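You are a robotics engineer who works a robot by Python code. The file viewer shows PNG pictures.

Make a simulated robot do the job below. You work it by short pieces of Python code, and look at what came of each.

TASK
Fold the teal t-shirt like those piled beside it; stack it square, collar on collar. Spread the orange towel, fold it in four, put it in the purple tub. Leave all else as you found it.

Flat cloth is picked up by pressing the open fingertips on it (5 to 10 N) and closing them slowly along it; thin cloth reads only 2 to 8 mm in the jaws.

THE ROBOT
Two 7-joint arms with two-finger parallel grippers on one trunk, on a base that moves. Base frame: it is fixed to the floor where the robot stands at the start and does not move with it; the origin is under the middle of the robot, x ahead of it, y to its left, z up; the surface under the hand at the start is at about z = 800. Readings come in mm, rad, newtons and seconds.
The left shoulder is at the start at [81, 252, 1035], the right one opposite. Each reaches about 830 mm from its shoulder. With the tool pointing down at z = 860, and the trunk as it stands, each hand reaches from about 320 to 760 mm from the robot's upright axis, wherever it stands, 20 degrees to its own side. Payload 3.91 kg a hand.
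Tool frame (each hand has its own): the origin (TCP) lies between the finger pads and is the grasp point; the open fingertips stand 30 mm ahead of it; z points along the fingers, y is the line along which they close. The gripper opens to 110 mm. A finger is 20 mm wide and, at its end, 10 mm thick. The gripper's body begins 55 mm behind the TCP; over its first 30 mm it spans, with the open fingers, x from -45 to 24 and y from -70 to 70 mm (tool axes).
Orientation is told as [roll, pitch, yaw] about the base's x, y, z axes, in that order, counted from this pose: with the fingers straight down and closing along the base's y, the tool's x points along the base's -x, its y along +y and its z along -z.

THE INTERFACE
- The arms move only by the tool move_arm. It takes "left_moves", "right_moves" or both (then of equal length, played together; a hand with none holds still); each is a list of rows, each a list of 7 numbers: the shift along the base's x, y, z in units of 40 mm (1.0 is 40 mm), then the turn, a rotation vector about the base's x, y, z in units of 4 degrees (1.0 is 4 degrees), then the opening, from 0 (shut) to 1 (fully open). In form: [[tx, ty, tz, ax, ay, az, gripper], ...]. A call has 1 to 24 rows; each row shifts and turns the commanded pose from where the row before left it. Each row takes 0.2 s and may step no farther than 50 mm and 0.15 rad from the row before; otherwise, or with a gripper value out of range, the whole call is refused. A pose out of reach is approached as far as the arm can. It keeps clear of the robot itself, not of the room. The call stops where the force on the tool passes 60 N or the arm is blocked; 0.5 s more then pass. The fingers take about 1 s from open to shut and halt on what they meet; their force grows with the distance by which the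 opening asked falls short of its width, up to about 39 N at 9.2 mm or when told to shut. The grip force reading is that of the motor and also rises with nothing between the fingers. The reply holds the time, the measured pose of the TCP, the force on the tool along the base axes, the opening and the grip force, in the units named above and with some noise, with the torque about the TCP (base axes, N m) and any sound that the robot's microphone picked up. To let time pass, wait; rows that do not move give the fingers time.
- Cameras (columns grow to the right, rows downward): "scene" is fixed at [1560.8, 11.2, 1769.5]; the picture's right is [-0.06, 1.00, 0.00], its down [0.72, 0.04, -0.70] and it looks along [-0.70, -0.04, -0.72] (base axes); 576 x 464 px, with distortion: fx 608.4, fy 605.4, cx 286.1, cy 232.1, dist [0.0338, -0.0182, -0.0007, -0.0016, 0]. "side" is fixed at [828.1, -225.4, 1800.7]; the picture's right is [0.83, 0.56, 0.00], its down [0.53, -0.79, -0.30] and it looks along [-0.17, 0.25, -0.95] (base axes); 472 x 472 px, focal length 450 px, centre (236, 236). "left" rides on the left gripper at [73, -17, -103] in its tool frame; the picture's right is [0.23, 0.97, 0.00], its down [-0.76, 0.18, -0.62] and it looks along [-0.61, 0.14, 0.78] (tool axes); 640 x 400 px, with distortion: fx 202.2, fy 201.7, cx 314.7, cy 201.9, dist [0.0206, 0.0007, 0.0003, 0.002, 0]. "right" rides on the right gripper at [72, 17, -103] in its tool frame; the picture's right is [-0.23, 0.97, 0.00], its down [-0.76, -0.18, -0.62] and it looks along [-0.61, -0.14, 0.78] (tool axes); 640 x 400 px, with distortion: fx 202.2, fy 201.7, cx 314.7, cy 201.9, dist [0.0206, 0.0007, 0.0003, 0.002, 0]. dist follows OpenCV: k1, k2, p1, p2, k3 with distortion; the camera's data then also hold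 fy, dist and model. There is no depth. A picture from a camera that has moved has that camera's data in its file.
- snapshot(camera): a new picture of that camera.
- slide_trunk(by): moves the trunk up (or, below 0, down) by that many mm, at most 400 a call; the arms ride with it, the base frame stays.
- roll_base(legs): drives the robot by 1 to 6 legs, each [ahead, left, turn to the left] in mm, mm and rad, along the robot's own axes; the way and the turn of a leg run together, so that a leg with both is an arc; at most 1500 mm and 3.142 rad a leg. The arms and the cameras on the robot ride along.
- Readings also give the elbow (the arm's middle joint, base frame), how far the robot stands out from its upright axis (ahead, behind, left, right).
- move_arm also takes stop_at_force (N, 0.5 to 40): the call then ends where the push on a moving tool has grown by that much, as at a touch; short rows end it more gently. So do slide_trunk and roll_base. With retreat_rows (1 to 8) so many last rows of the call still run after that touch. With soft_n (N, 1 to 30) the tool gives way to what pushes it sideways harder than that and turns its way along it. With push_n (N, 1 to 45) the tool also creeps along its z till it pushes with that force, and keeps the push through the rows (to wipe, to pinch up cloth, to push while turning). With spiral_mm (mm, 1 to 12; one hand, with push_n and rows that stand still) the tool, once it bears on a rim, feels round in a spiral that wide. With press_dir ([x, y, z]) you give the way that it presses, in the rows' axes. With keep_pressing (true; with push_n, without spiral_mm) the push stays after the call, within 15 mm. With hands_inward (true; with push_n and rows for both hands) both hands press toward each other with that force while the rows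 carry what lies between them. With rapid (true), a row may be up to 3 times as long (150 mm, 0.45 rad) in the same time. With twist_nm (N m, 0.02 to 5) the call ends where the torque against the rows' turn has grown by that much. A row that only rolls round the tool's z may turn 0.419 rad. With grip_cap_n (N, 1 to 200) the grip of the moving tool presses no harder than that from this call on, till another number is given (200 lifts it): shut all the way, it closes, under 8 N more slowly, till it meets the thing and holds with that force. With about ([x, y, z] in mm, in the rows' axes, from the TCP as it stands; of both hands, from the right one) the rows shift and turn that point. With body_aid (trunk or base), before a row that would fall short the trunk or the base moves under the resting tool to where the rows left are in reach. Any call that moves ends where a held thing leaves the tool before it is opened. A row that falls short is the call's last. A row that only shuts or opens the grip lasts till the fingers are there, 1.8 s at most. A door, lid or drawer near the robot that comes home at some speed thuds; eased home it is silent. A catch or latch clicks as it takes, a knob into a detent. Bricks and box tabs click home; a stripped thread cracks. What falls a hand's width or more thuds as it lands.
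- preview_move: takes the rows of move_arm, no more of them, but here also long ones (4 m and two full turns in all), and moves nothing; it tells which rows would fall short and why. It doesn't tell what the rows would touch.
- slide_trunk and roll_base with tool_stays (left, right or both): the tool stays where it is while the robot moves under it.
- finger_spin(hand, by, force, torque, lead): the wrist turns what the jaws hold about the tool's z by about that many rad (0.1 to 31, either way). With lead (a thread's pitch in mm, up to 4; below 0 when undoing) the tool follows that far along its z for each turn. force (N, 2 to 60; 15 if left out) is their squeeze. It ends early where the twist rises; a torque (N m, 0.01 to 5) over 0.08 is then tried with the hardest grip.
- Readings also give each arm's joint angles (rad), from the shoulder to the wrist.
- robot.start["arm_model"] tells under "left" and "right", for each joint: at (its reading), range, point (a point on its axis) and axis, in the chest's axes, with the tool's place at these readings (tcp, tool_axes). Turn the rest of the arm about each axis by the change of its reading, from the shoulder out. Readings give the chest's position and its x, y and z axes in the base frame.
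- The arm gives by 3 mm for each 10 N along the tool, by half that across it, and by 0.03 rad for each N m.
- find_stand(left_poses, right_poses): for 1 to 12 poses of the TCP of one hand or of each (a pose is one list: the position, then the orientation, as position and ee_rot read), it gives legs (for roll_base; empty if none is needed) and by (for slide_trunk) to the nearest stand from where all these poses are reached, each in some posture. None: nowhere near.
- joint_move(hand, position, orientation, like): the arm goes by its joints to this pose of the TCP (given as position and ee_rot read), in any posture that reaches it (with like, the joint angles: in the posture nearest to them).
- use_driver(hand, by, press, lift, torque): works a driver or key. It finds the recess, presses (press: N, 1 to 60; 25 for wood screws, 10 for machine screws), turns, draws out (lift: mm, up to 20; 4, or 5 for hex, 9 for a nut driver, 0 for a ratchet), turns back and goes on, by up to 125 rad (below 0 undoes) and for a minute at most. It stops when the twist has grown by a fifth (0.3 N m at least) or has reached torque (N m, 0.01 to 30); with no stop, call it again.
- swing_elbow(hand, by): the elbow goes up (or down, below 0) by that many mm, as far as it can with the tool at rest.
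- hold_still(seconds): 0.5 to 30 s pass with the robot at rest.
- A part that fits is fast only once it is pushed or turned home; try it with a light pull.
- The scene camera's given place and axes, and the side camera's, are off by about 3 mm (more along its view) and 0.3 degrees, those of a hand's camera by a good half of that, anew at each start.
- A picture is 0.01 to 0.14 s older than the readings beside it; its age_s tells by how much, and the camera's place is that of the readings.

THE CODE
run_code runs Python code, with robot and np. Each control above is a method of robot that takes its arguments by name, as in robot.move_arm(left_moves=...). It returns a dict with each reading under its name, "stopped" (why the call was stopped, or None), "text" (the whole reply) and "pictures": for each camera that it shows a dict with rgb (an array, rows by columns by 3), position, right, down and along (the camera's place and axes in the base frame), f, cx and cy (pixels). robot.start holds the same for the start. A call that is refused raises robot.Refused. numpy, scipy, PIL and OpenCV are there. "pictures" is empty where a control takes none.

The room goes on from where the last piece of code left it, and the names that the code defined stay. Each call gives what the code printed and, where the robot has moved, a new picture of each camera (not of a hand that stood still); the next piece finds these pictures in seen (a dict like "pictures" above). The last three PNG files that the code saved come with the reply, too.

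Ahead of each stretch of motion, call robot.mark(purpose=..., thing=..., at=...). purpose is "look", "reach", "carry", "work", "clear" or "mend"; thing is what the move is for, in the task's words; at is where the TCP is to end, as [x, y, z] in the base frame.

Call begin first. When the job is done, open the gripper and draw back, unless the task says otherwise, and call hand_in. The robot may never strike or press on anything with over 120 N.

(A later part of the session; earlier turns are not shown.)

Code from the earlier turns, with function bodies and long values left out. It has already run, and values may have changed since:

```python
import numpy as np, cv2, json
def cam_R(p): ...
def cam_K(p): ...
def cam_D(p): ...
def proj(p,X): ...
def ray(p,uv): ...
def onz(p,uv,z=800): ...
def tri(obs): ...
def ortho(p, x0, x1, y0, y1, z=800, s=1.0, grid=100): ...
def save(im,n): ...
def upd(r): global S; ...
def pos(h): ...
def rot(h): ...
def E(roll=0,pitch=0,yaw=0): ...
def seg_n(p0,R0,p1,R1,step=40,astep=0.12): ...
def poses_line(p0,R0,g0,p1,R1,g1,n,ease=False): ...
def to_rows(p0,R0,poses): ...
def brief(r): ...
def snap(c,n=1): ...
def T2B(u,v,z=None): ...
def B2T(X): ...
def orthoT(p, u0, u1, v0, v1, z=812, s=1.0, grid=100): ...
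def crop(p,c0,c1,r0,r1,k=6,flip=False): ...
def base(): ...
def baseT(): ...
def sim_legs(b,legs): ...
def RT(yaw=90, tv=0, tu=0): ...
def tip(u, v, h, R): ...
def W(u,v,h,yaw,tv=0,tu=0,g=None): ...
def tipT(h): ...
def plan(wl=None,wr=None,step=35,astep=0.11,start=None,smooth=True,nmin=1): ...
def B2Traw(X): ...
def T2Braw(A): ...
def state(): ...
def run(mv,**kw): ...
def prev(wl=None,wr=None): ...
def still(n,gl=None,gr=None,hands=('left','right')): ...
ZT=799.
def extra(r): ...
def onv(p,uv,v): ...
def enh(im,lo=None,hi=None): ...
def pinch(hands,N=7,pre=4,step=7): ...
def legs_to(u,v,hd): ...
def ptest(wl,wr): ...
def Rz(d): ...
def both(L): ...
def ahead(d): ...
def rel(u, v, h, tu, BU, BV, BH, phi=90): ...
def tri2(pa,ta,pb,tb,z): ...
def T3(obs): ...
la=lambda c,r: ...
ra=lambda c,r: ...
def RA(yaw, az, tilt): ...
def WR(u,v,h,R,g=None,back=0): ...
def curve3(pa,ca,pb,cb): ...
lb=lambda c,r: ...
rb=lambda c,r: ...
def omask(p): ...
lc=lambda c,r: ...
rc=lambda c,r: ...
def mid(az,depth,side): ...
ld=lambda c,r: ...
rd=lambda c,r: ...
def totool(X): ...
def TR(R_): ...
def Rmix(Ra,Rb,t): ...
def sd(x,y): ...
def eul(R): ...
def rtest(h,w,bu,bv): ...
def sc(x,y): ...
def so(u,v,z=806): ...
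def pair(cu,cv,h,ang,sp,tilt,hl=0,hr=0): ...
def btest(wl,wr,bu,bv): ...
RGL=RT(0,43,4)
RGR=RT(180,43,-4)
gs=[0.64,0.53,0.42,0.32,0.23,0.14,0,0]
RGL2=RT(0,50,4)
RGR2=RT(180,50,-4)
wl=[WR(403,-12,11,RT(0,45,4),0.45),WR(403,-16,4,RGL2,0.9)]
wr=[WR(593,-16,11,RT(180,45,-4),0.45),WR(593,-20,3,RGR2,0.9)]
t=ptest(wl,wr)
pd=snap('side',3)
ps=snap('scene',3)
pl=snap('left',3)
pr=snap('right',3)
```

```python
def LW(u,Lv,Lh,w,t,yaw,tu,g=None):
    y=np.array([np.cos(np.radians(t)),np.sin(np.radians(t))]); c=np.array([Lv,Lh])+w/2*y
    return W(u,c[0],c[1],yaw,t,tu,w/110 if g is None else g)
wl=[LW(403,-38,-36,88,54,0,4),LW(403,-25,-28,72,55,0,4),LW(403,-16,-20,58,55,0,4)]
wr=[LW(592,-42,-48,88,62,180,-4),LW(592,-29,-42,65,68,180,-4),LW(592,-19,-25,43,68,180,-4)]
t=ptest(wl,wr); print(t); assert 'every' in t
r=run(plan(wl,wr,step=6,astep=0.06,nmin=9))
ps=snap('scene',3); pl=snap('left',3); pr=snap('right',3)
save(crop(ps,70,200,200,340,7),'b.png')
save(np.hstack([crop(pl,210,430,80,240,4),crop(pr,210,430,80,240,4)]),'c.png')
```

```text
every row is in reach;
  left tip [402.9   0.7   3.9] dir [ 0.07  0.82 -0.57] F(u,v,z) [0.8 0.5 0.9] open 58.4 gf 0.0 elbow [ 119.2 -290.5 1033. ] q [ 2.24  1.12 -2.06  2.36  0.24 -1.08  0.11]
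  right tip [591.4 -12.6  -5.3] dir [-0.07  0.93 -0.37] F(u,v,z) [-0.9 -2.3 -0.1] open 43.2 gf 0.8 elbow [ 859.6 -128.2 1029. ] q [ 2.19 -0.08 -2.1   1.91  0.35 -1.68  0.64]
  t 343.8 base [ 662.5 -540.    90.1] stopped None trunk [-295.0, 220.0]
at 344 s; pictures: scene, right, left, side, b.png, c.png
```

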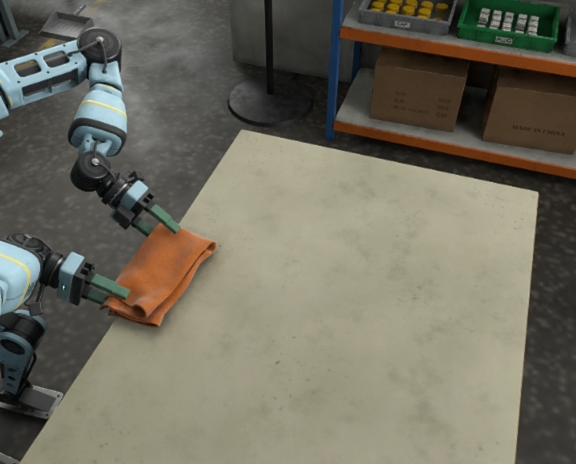

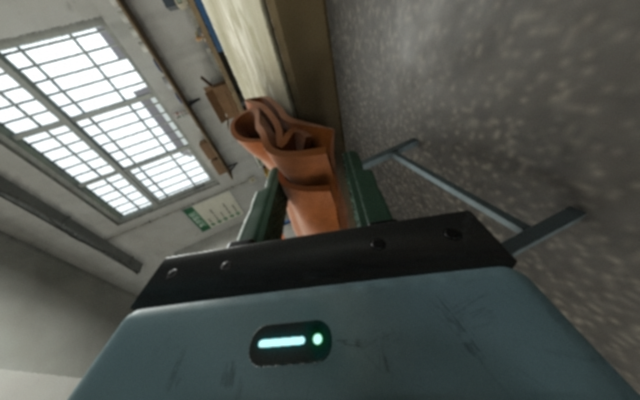

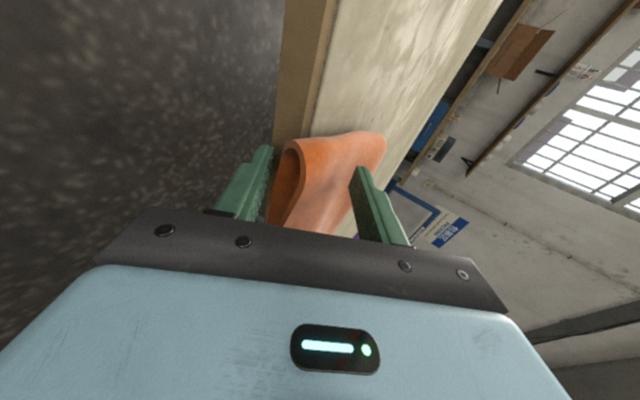

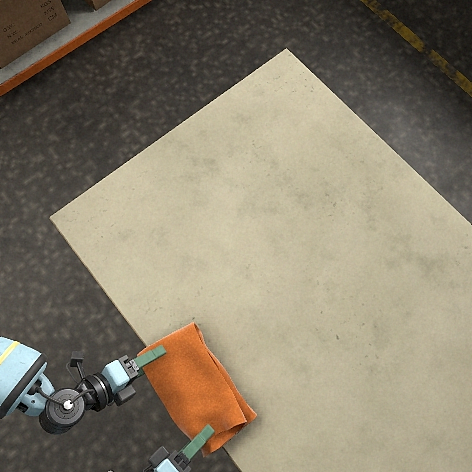

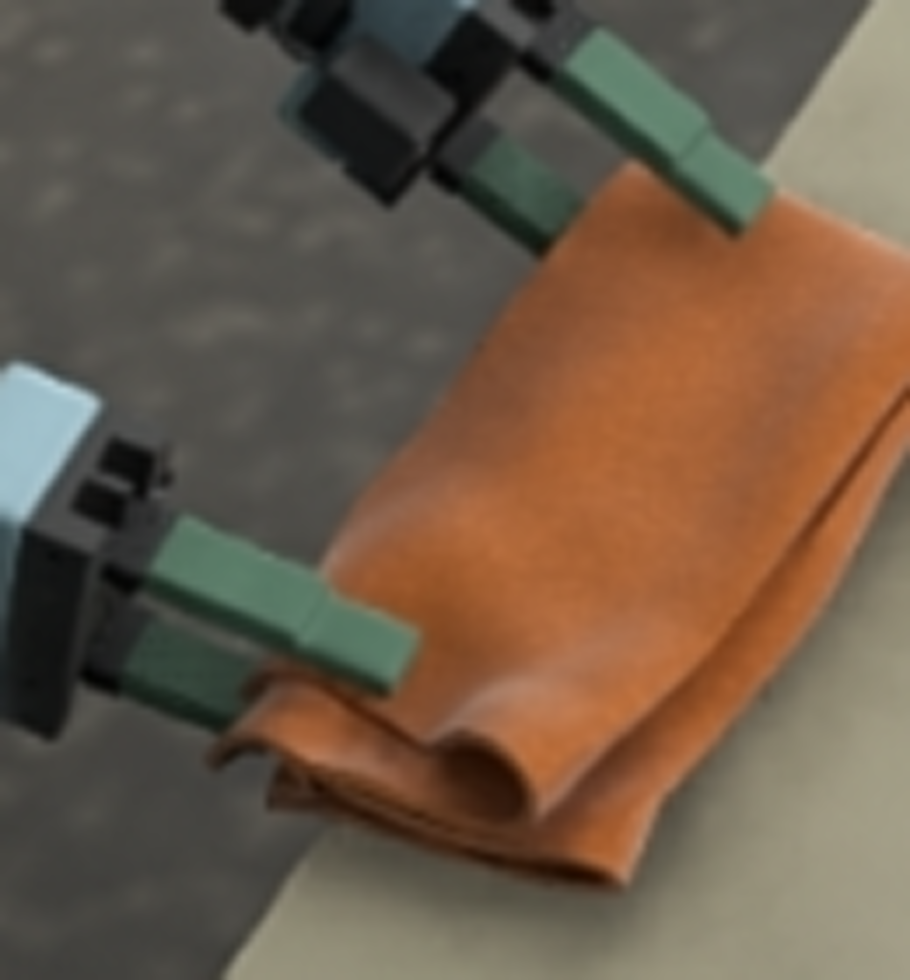

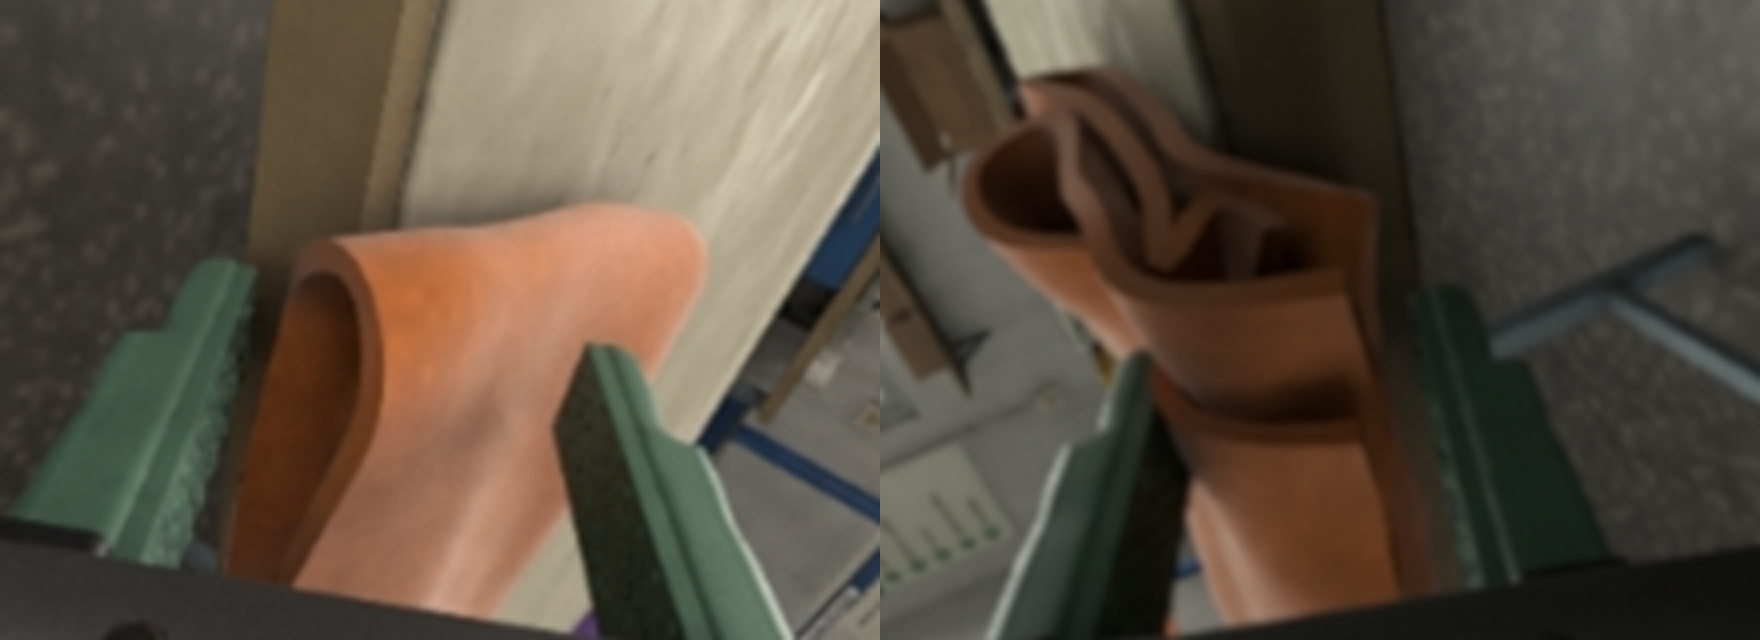

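```python
wl=[LW(403,-16,-7,36,55,0,4),LW(403,-15,2,14,55,0,4,0.12)]
wr=[LW(592,-20.5,-9,28,68,180,-4),LW(592,-20,2,14,68,180,-4,0.13)]
t=ptest(wl,wr); print(t); assert 'every' in t
r=run(plan(wl,wr,step=3,nmin=9))
r=run(still(2,gl=0,gr=0) if False else {'left_moves':[[0]*7]*2,'right_moves':[[0]*7]*2})
ps=snap('scene',3); pl=snap('left',3); pr=snap('right',3)
save(crop(ps,70,200,200,340,7),'b.png')
save(np.hstack([crop(pl,210,430,80,240,4),crop(pr,210,430,80,240,4)]),'c.png')
```

```text
every row is in reach;
  left tip [403.4 -10.2   7.5] dir [ 0.07  0.82 -0.57] F(u,v,z) [0.8 2.1 1.9] open 14.4 gf 5.0 elbow [ 116.6 -296.4 1031.8] q [ 2.24  1.14 -2.06  2.4   0.24 -1.11  0.11]
  right tip [592.5 -16.    7.5] dir [-0.06  0.92 -0.38] F(u,v,z) [-0.6  0.  -1.9] open 17.4 gf 12.8 elbow [ 862.6 -127.3 1036. ] q [ 2.21 -0.07 -2.06  1.93  0.39 -1.7   0.62]
  t 345.9 base [ 662.5 -540.    90.1] stopped None trunk [-295.0, 220.0]
  >> left_mean force: [2.01, 3.27, 4.59]
  >> right_mean force: [-0.84, 0.24, -1.64]
  left tip [402.7  -9.1   9.2] dir [ 0.07  0.82 -0.57] F(u,v,z) [1.2 4.5 5.9] open 9.6 gf 37.4 elbow [ 114.9 -298.1 1032. ] q [ 2.24  1.15 -2.05  2.4   0.24 -1.1   0.11]
  right tip [592.5 -16.1   8. ] dir [-0.07  0.92 -0.38] F(u,v,z) [-1.   0.  -1.6] open 14.6 gf 36.5 elbow [ 862.6 -127.3 1036. ] q [ 2.21 -0.07 -2.07  1.94  0.38 -1.7   0.62]
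  t 346.9 base [ 662.5 -540.    90.1] stopped None trunk [-295.0, 220.0]
at 347 s; pictures: scene, right, left, side, b.png, c.png
```

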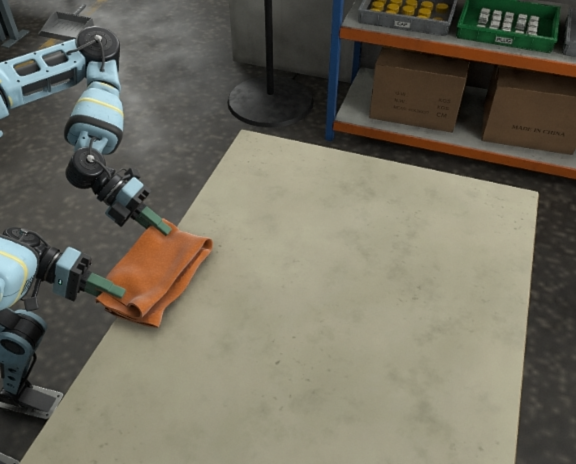

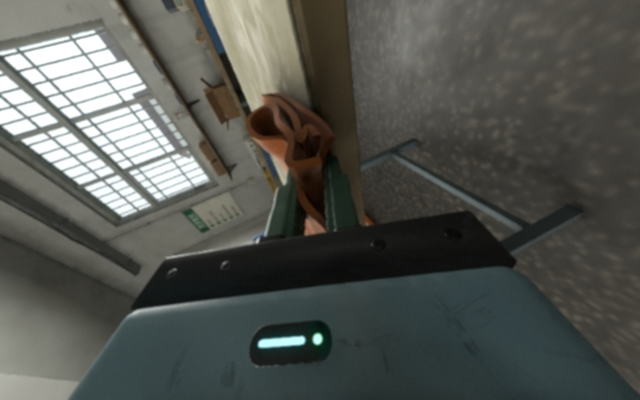

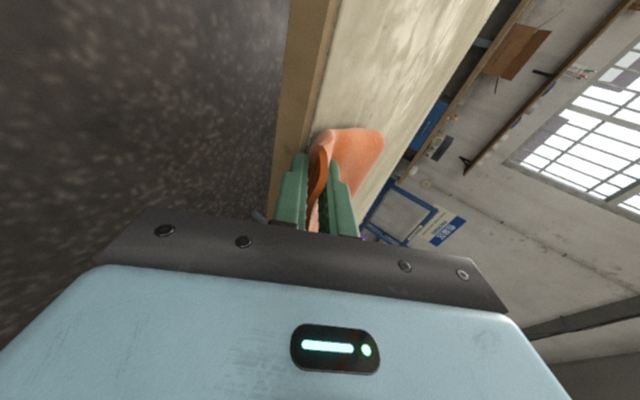

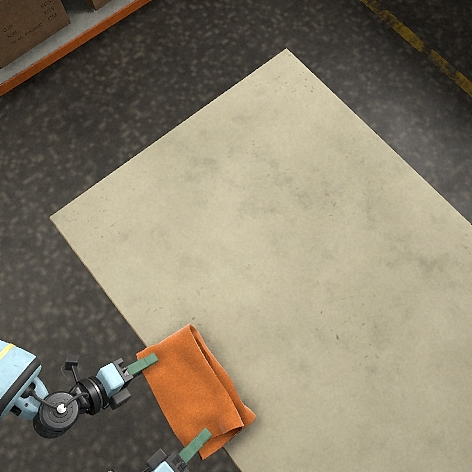

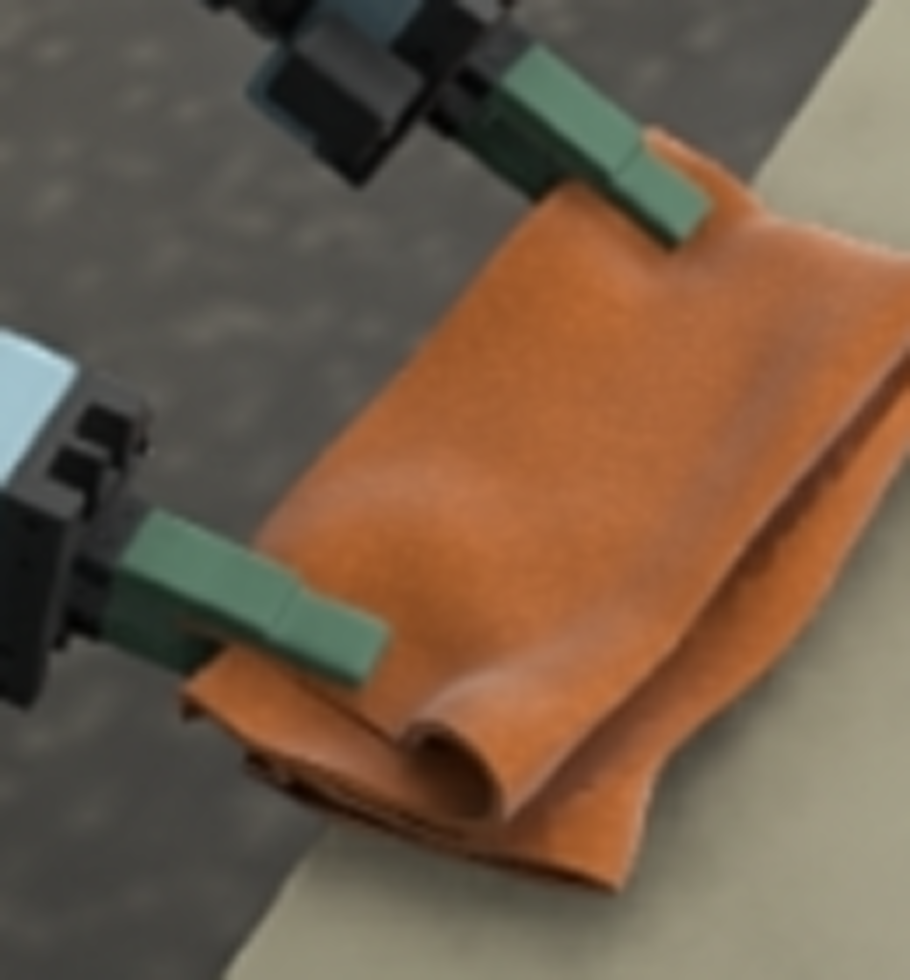

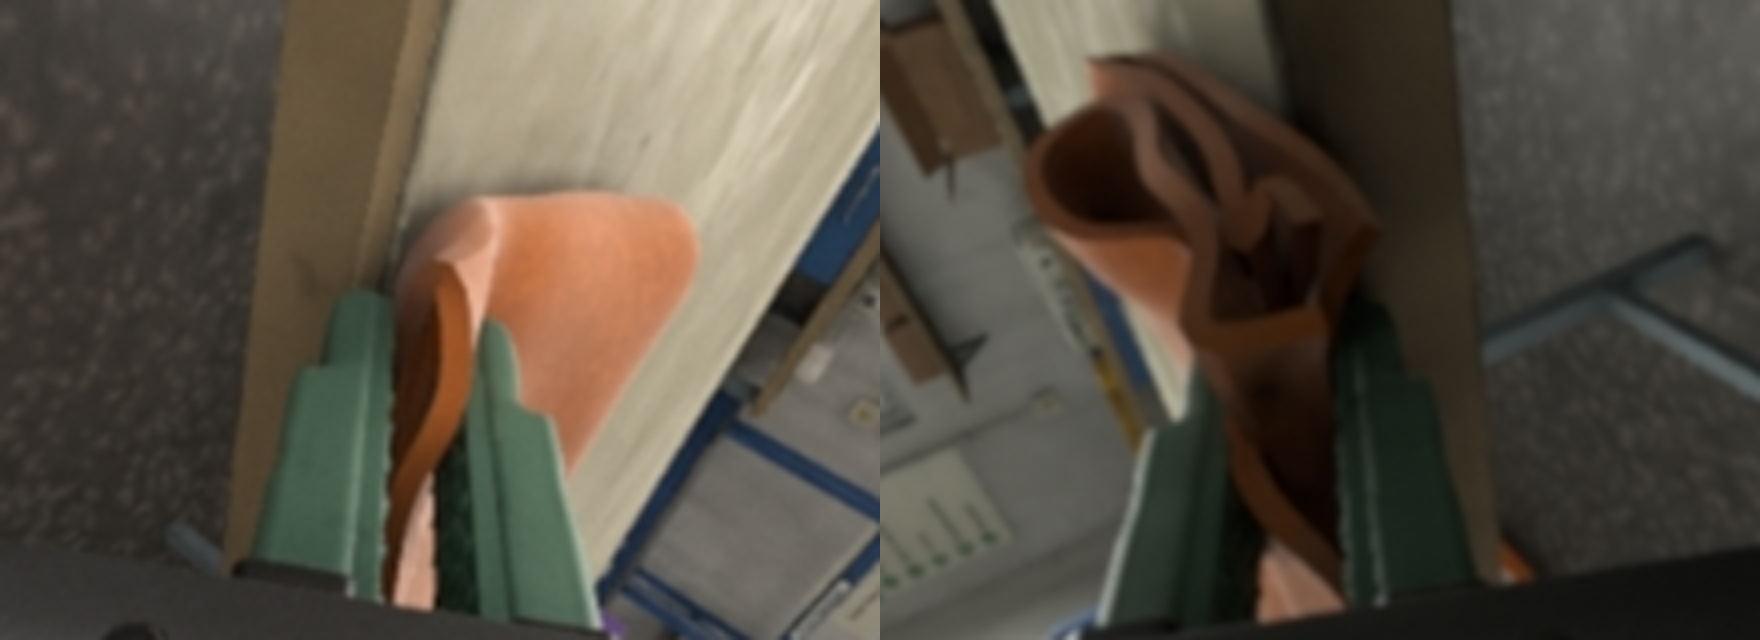

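```python
wl=[W(404,-8,30,0,57,4),W(425,20,100,0,62,4)]; wr=[W(593,-14,30,180,68,-4),W(614,15,100,180,68,-4)]
t=ptest(wl,wr); print(t); assert 'every' in t
robot.mark(purpose='carry',thing='orange towel (folded) to the purple tub',at=[float(x) for x in W(1385,550,50,180,42,-4)[0]])
r=run(plan(wl,wr,step=16))
ps=snap('scene',3); pl=snap('left',3); pr=snap('right',3)
save(crop(ps,60,230,160,340,6),'b.png')
save(np.hstack([crop(pl,190,450,60,240,3),crop(pr,190,450,60,240,3)]),'c.png')
```

```text
every row is in reach;
  left tip [424.8  18.4  97.9] dir [ 0.07  0.87 -0.48] F(u,v,z) [1.  0.7 0.7] open 9.0 gf 35.6 elbow [ 127.8 -281.  1067.1] q [ 2.39  1.08 -1.96  2.4   0.39 -1.18  0.06]
  right tip [613.1  14.2 100.4] dir [-0.07  0.92 -0.37] F(u,v,z) [-0.8 -1.1 -2.8] open 14.6 gf 36.1 elbow [ 908.3 -130.1 1099. ] q [ 2.38  0.08 -1.93  2.01  0.51 -1.62  0.49]
  t 348.8 base [ 662.5 -540.    90.1] stopped None trunk [-295.0, 220.0]
at 349 s; pictures: scene, right, left, side, b.png, c.png
```

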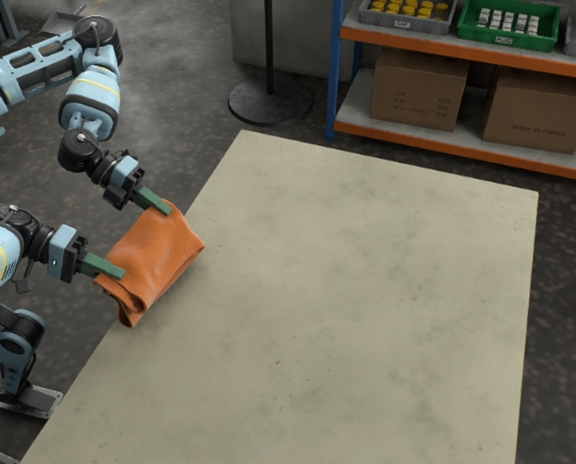

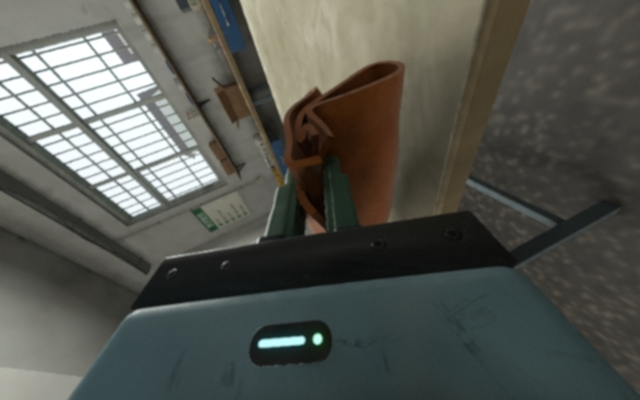

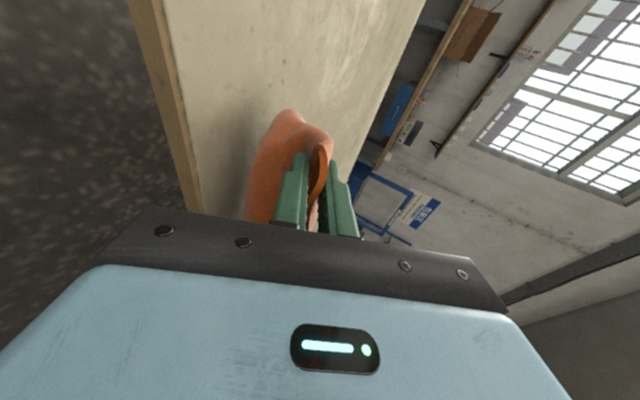

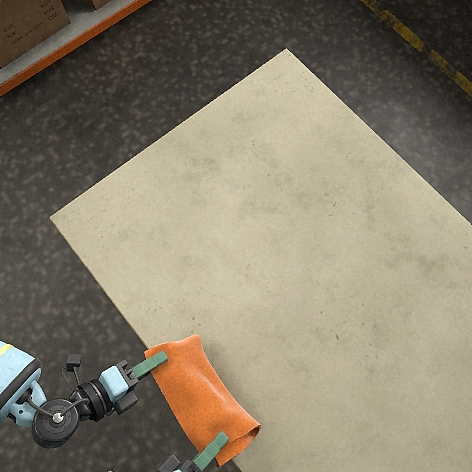

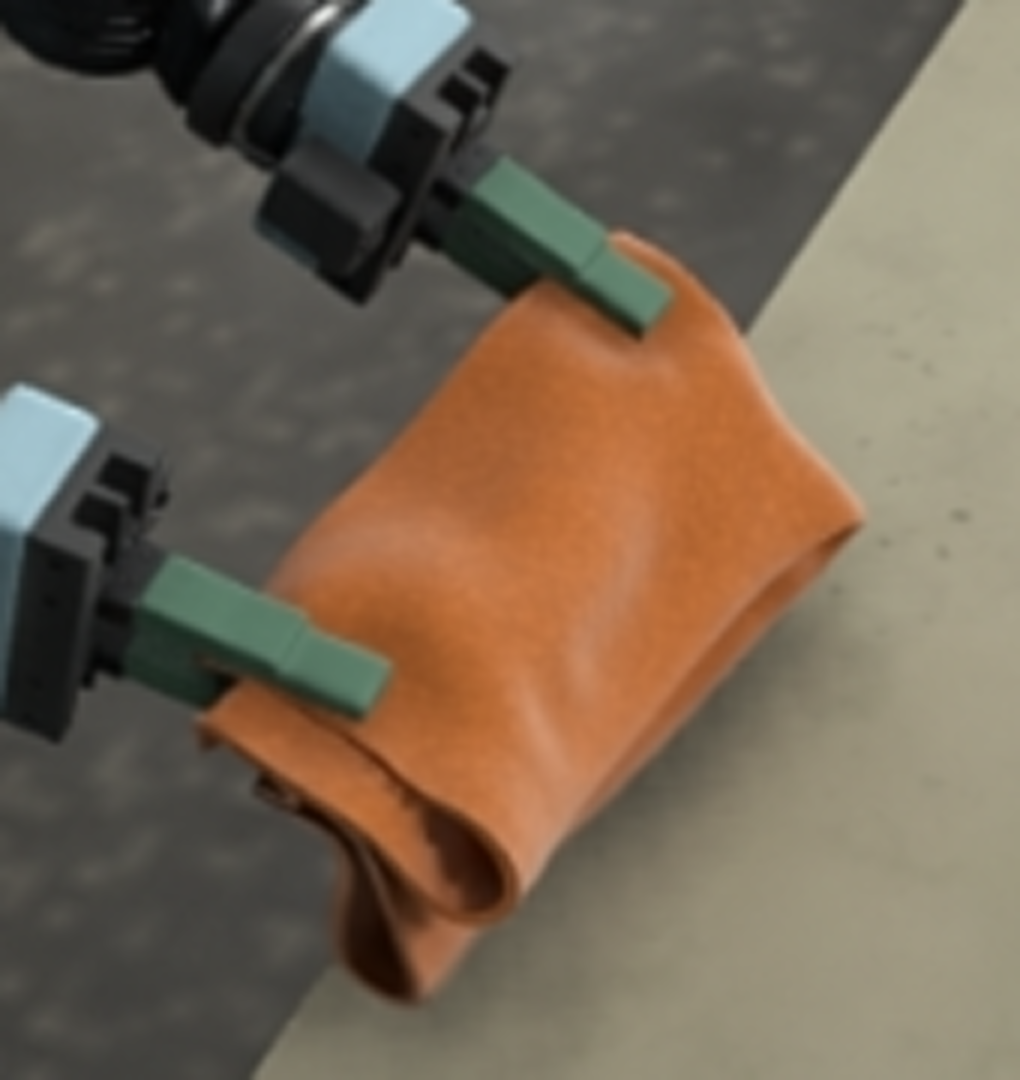

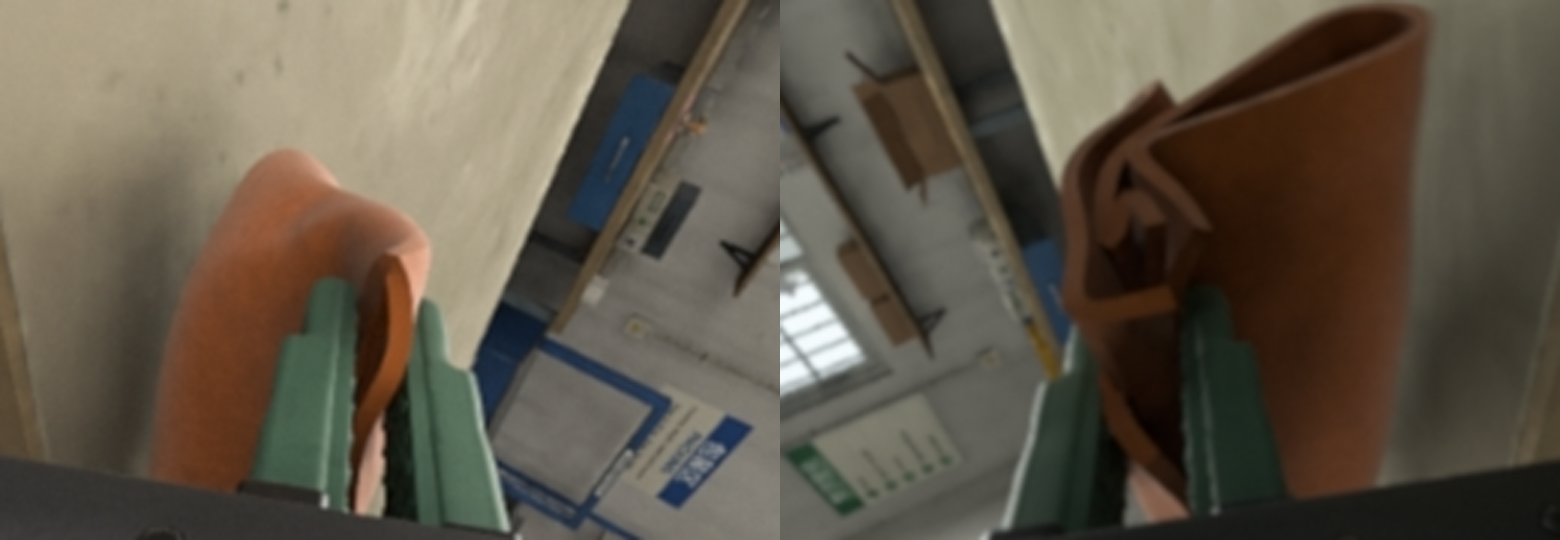

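```python
wl=[W(480,55,190,0,64,4),W(567,100,245,0,65,4)]; wr=[W(669,52,190,180,66,-4),W(756,98,245,180,65,-4)]
t=ptest(wl,wr); print(t); assert 'every' in t
for bv in(-255,):
    a=[W(1197,385,245,0,65,4),W(1197,610,215,0,70,4),W(1197,650,125,0,66,4),W(1197,585,82,0,46,4),W(1197,553,52,0,35,4)]
    b=[W(1386,385,245,180,65,-4),W(1386,610,215,180,70,-4),W(1386,650,125,180,66,-4),W(1386,585,82,180,46,-4),W(1386,553,52,180,35,-4)]
    print(btest(a,b,1292,bv))
r=run(plan(wl,wr,step=26))
r=upd(robot.roll_base(legs=legs_to(1292,-255,90.0))); extra(r); state()
pl=snap('left',3); pr=snap('right',3)
save(np.vstack([orthoT(pl,1060,1540,400,760,z=ZT+76,s=1.8,grid=20),orthoT(pr,1060,1540,400,760,z=ZT+76,s=1.8,grid=20)]),'a.png')
```

```text
every row is in reach;
every row is in reach;
  left tip [567.2  99.7 245.1] dir [ 0.07  0.91 -0.42] F(u,v,z) [1.3 1.  1. ] open 9.0 gf 36.1 elbow [ 257.  -185.4 1152.1] q [ 2.58  0.56 -1.74  1.98  0.78 -1.29 -0.  ]
  right tip [756.8  98.2 244.8] dir [-0.07  0.91 -0.42] F(u,v,z) [-0.4 -1.4 -2.9] open 14.6 gf 36.3 elbow [1065.5 -190.9 1163.1] q [ 2.63  0.57 -1.79  2.    0.79 -1.27  0.03]
  t 352.9 base [ 662.6 -540.1   90.1] stopped None trunk [-295.0, 220.0]
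  left tip [1198.2  386.6  244.7] dir [ 0.07  0.91 -0.42] F(u,v,z) [1.2 0.9 0.7] open 9.0 gf 35.9 elbow [ 886.7  100.9 1151.9] q [ 2.58  0.56 -1.74  1.99  0.78 -1.29 -0.  ]
  right tip [1387.2  385.7  244.2] dir [-0.07  0.91 -0.42] F(u,v,z) [-0.4 -0.6 -3.1] open 14.6 gf 36.0 elbow [1695.2   96.3 1161.9] q [ 2.63  0.56 -1.79  2.    0.79 -1.27  0.03]
  t 358.7 base [1294.8 -257.9   90.1] stopped None trunk [-296.0, 219.0]
at 359 s; pictures: scene, right, left, side, a.png
```

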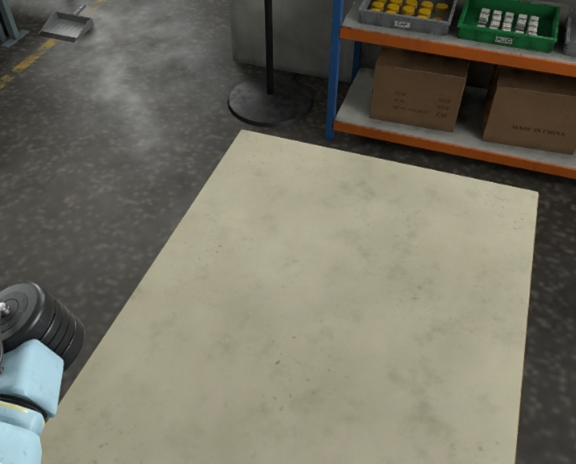

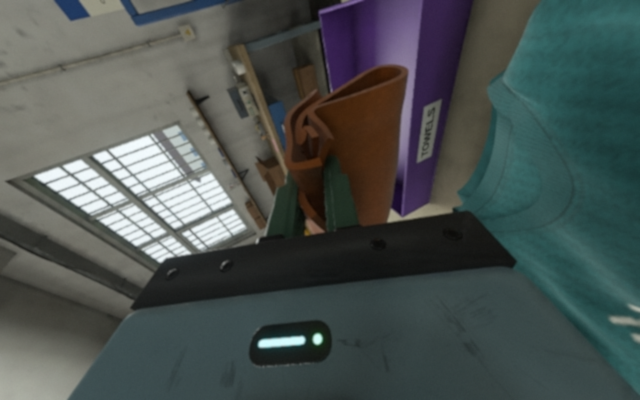

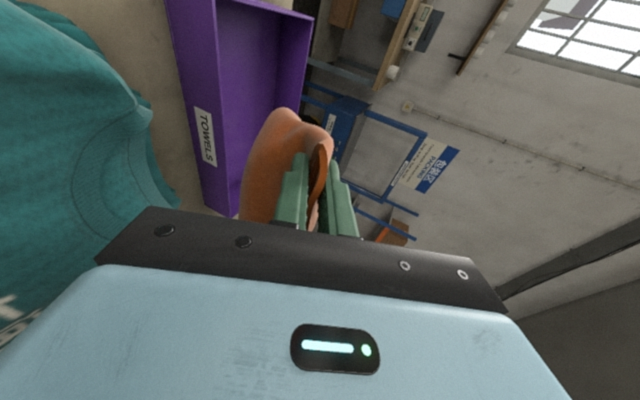

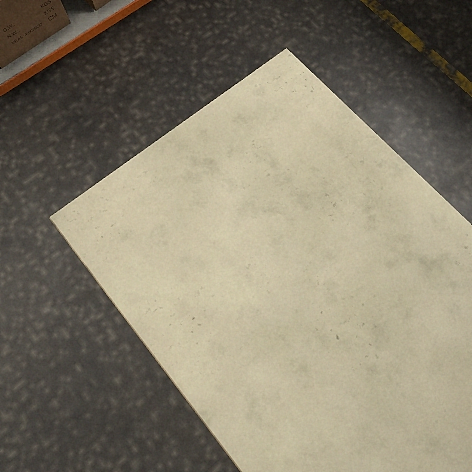

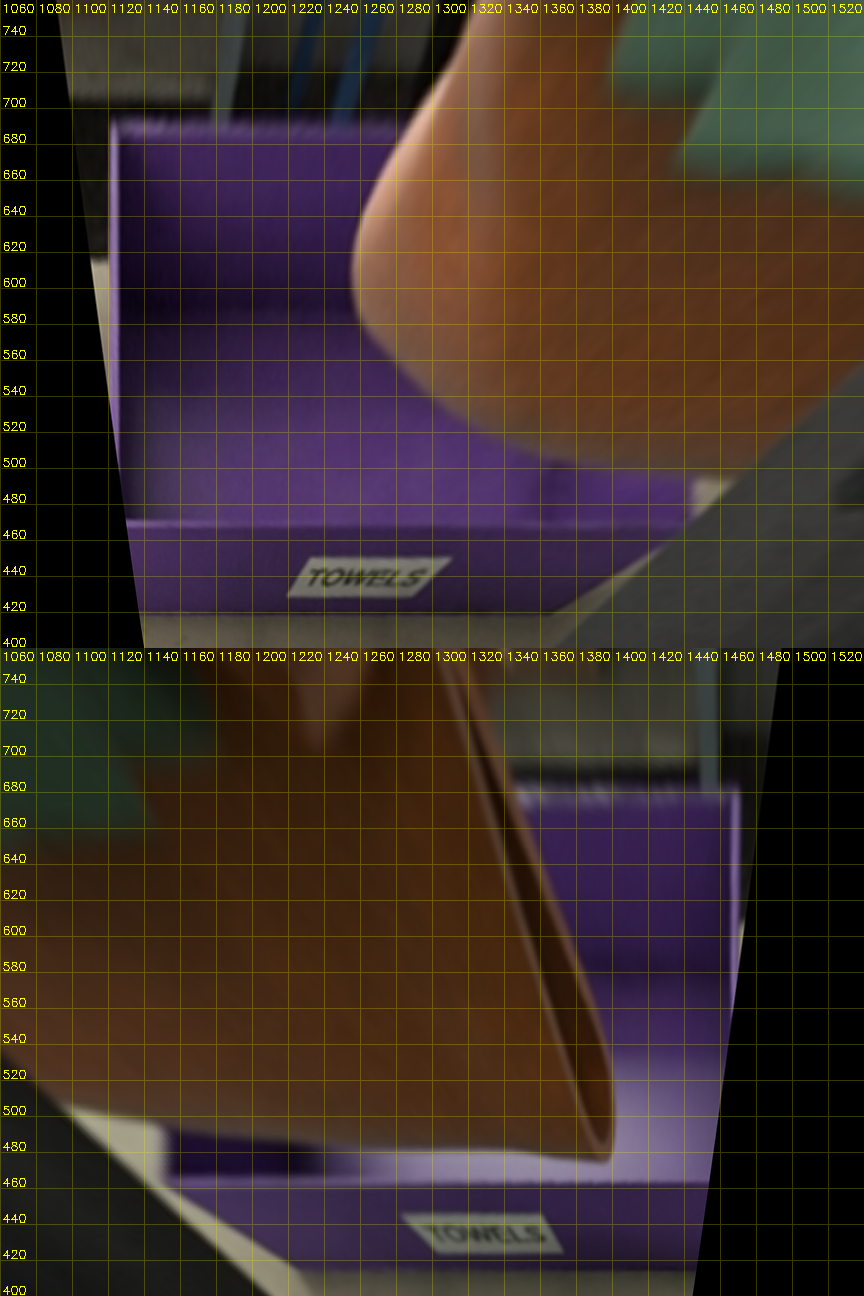

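```python
def both(v,h,t,g=None): return W(1198,v+3,h,0,t,4,g),W(1387,v-2,h,180,t,-4,g)
P=[both(510,245,68),both(605,208,70),both(637,130,66)]
wl=[p[0] for p in P]; wr=[p[1] for p in P]
t=ptest(wl,wr); print(t); assert 'every' in t
r=run(plan(wl,wr,step=24))
pl=snap('left',3); pr=snap('right',3)
save(np.hstack([crop(pl,100,450,0,260,2.5),crop(pr,190,540,0,260,2.5)]),'c.png')
```

```text
every row is in reach;
  left tip [1197.5  639.1  130.6] dir [ 0.08  0.91 -0.4 ] F(u,v,z) [0.9 0.8 0.8] open 9.0 gf 35.8 elbow [1047.5  161.4 1039.8] q [ 2.19  0.06 -1.77  0.62  0.86 -0.55 -0.52]
  right tip [1385.6  634.   130.3] dir [-0.07  0.91 -0.4 ] F(u,v,z) [-0.2 -1.1 -3. ] open 14.6 gf 36.5 elbow [1545.9  162.4 1047. ] q [ 2.22  0.1  -1.83  0.7   0.84 -0.57 -0.44]
  t 362.0 base [1294.6 -258.    90.1] stopped None trunk [-296.0, 219.0]
at 362 s; pictures: scene, right, left, side, c.png
```

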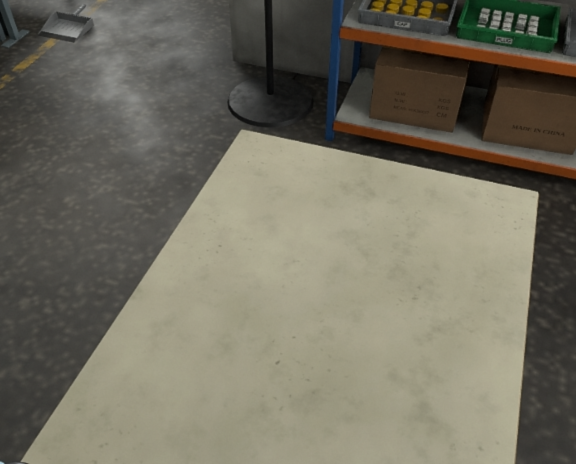

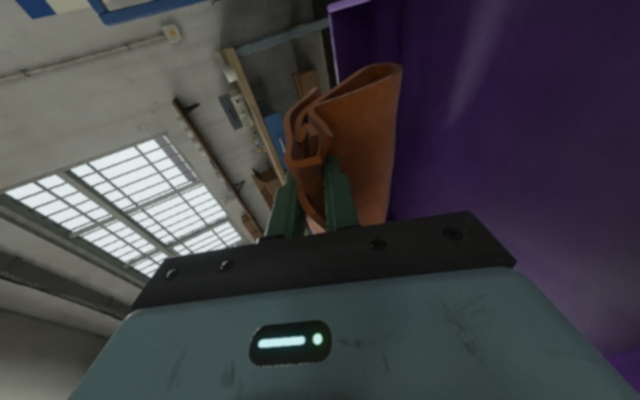

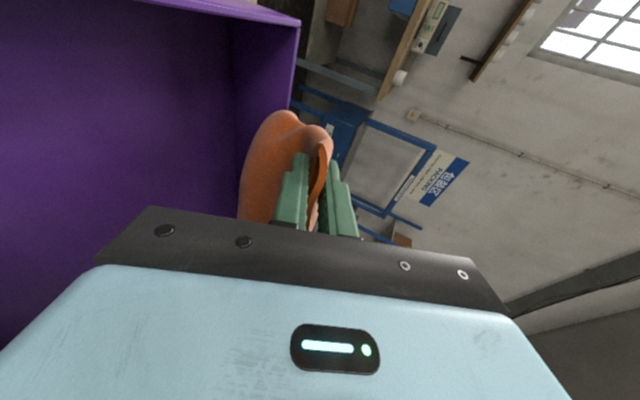

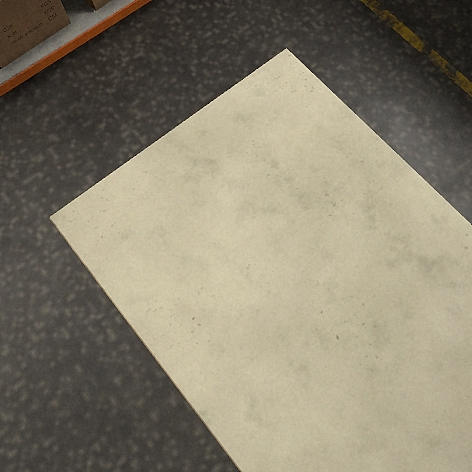

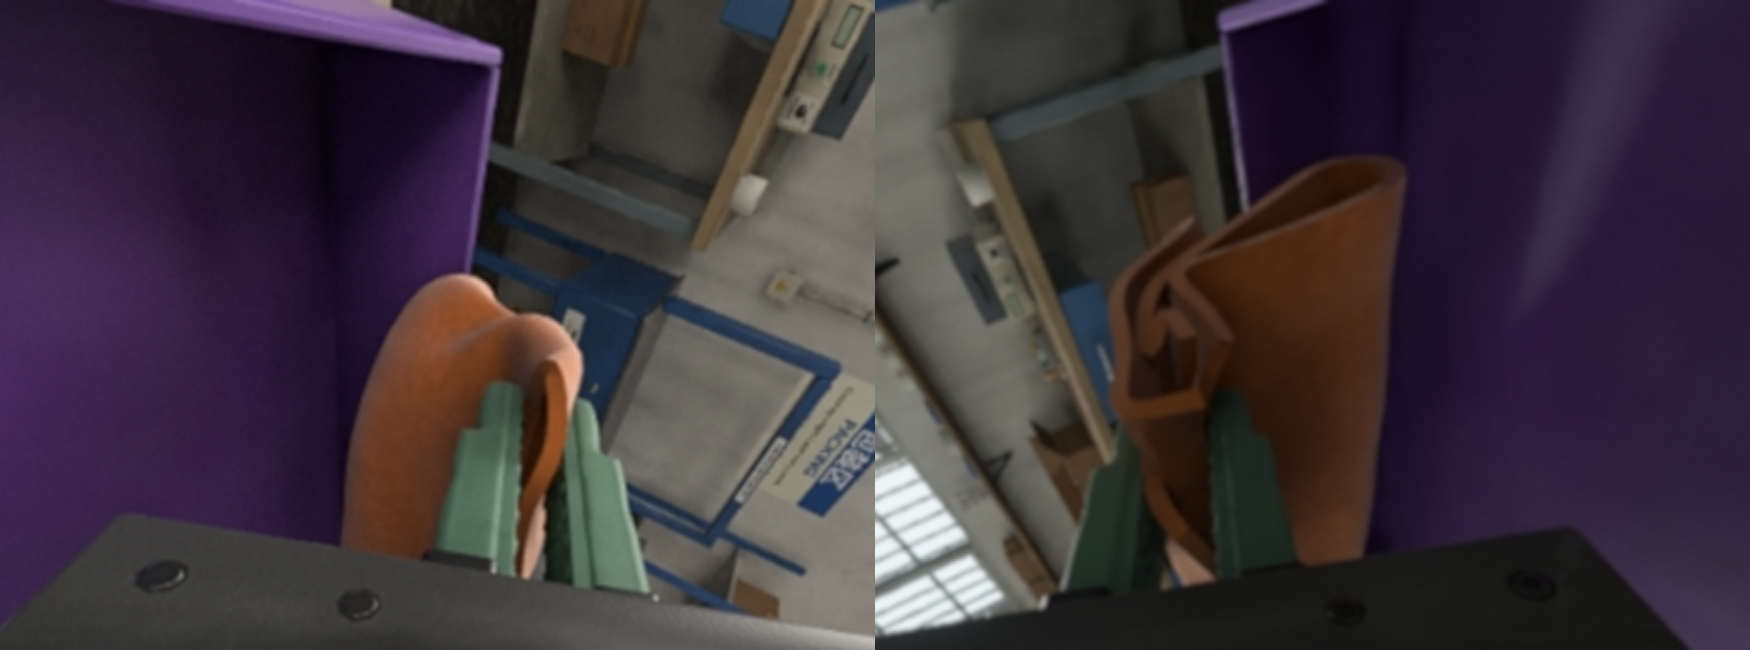

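```python
P=[both(622,108,60),both(580,82,47),both(543,54,36)]
wl=[p[0] for p in P]; wr=[p[1] for p in P]
t=ptest(wl,wr); print(t); assert 'every' in t
r=run(plan(wl,wr,step=12,astep=0.06))
pl=snap('left',3); pr=snap('right',3)
save(np.hstack([crop(pl,150,500,0,260,2.5),crop(pr,140,490,0,260,2.5)]),'c.png')
save(np.vstack([orthoT(pl,1100,1500,440,720,z=ZT+12,s=2,grid=20),orthoT(pr,1100,1500,440,720,z=ZT+12,s=2,grid=20)]),'a.png')
```

```text
every row is in reach;
  left tip [1198.3  546.5   53.8] dir [ 0.06  0.58 -0.81] F(u,v,z) [0.6 0.1 0.6] open 9.0 gf 35.0 elbow [1015.5  160.6 1044.8] q [ 2.21  0.15 -1.69  0.84  1.3  -1.   -0.79]
  right tip [1387.5  541.3   54. ] dir [-0.07  0.58 -0.81] F(u,v,z) [ 0.2 -0.3 -2.1] open 15.0 gf 37.7 elbow [1578.6  160.1 1053.1] q [ 2.23  0.2  -1.75  0.92  1.32 -0.98 -0.74]
  t 365.0 base [1294.6 -258.    90.1] stopped None trunk [-296.0, 219.0]
at 365 s; pictures: scene, right, left, side, c.png, a.png
```

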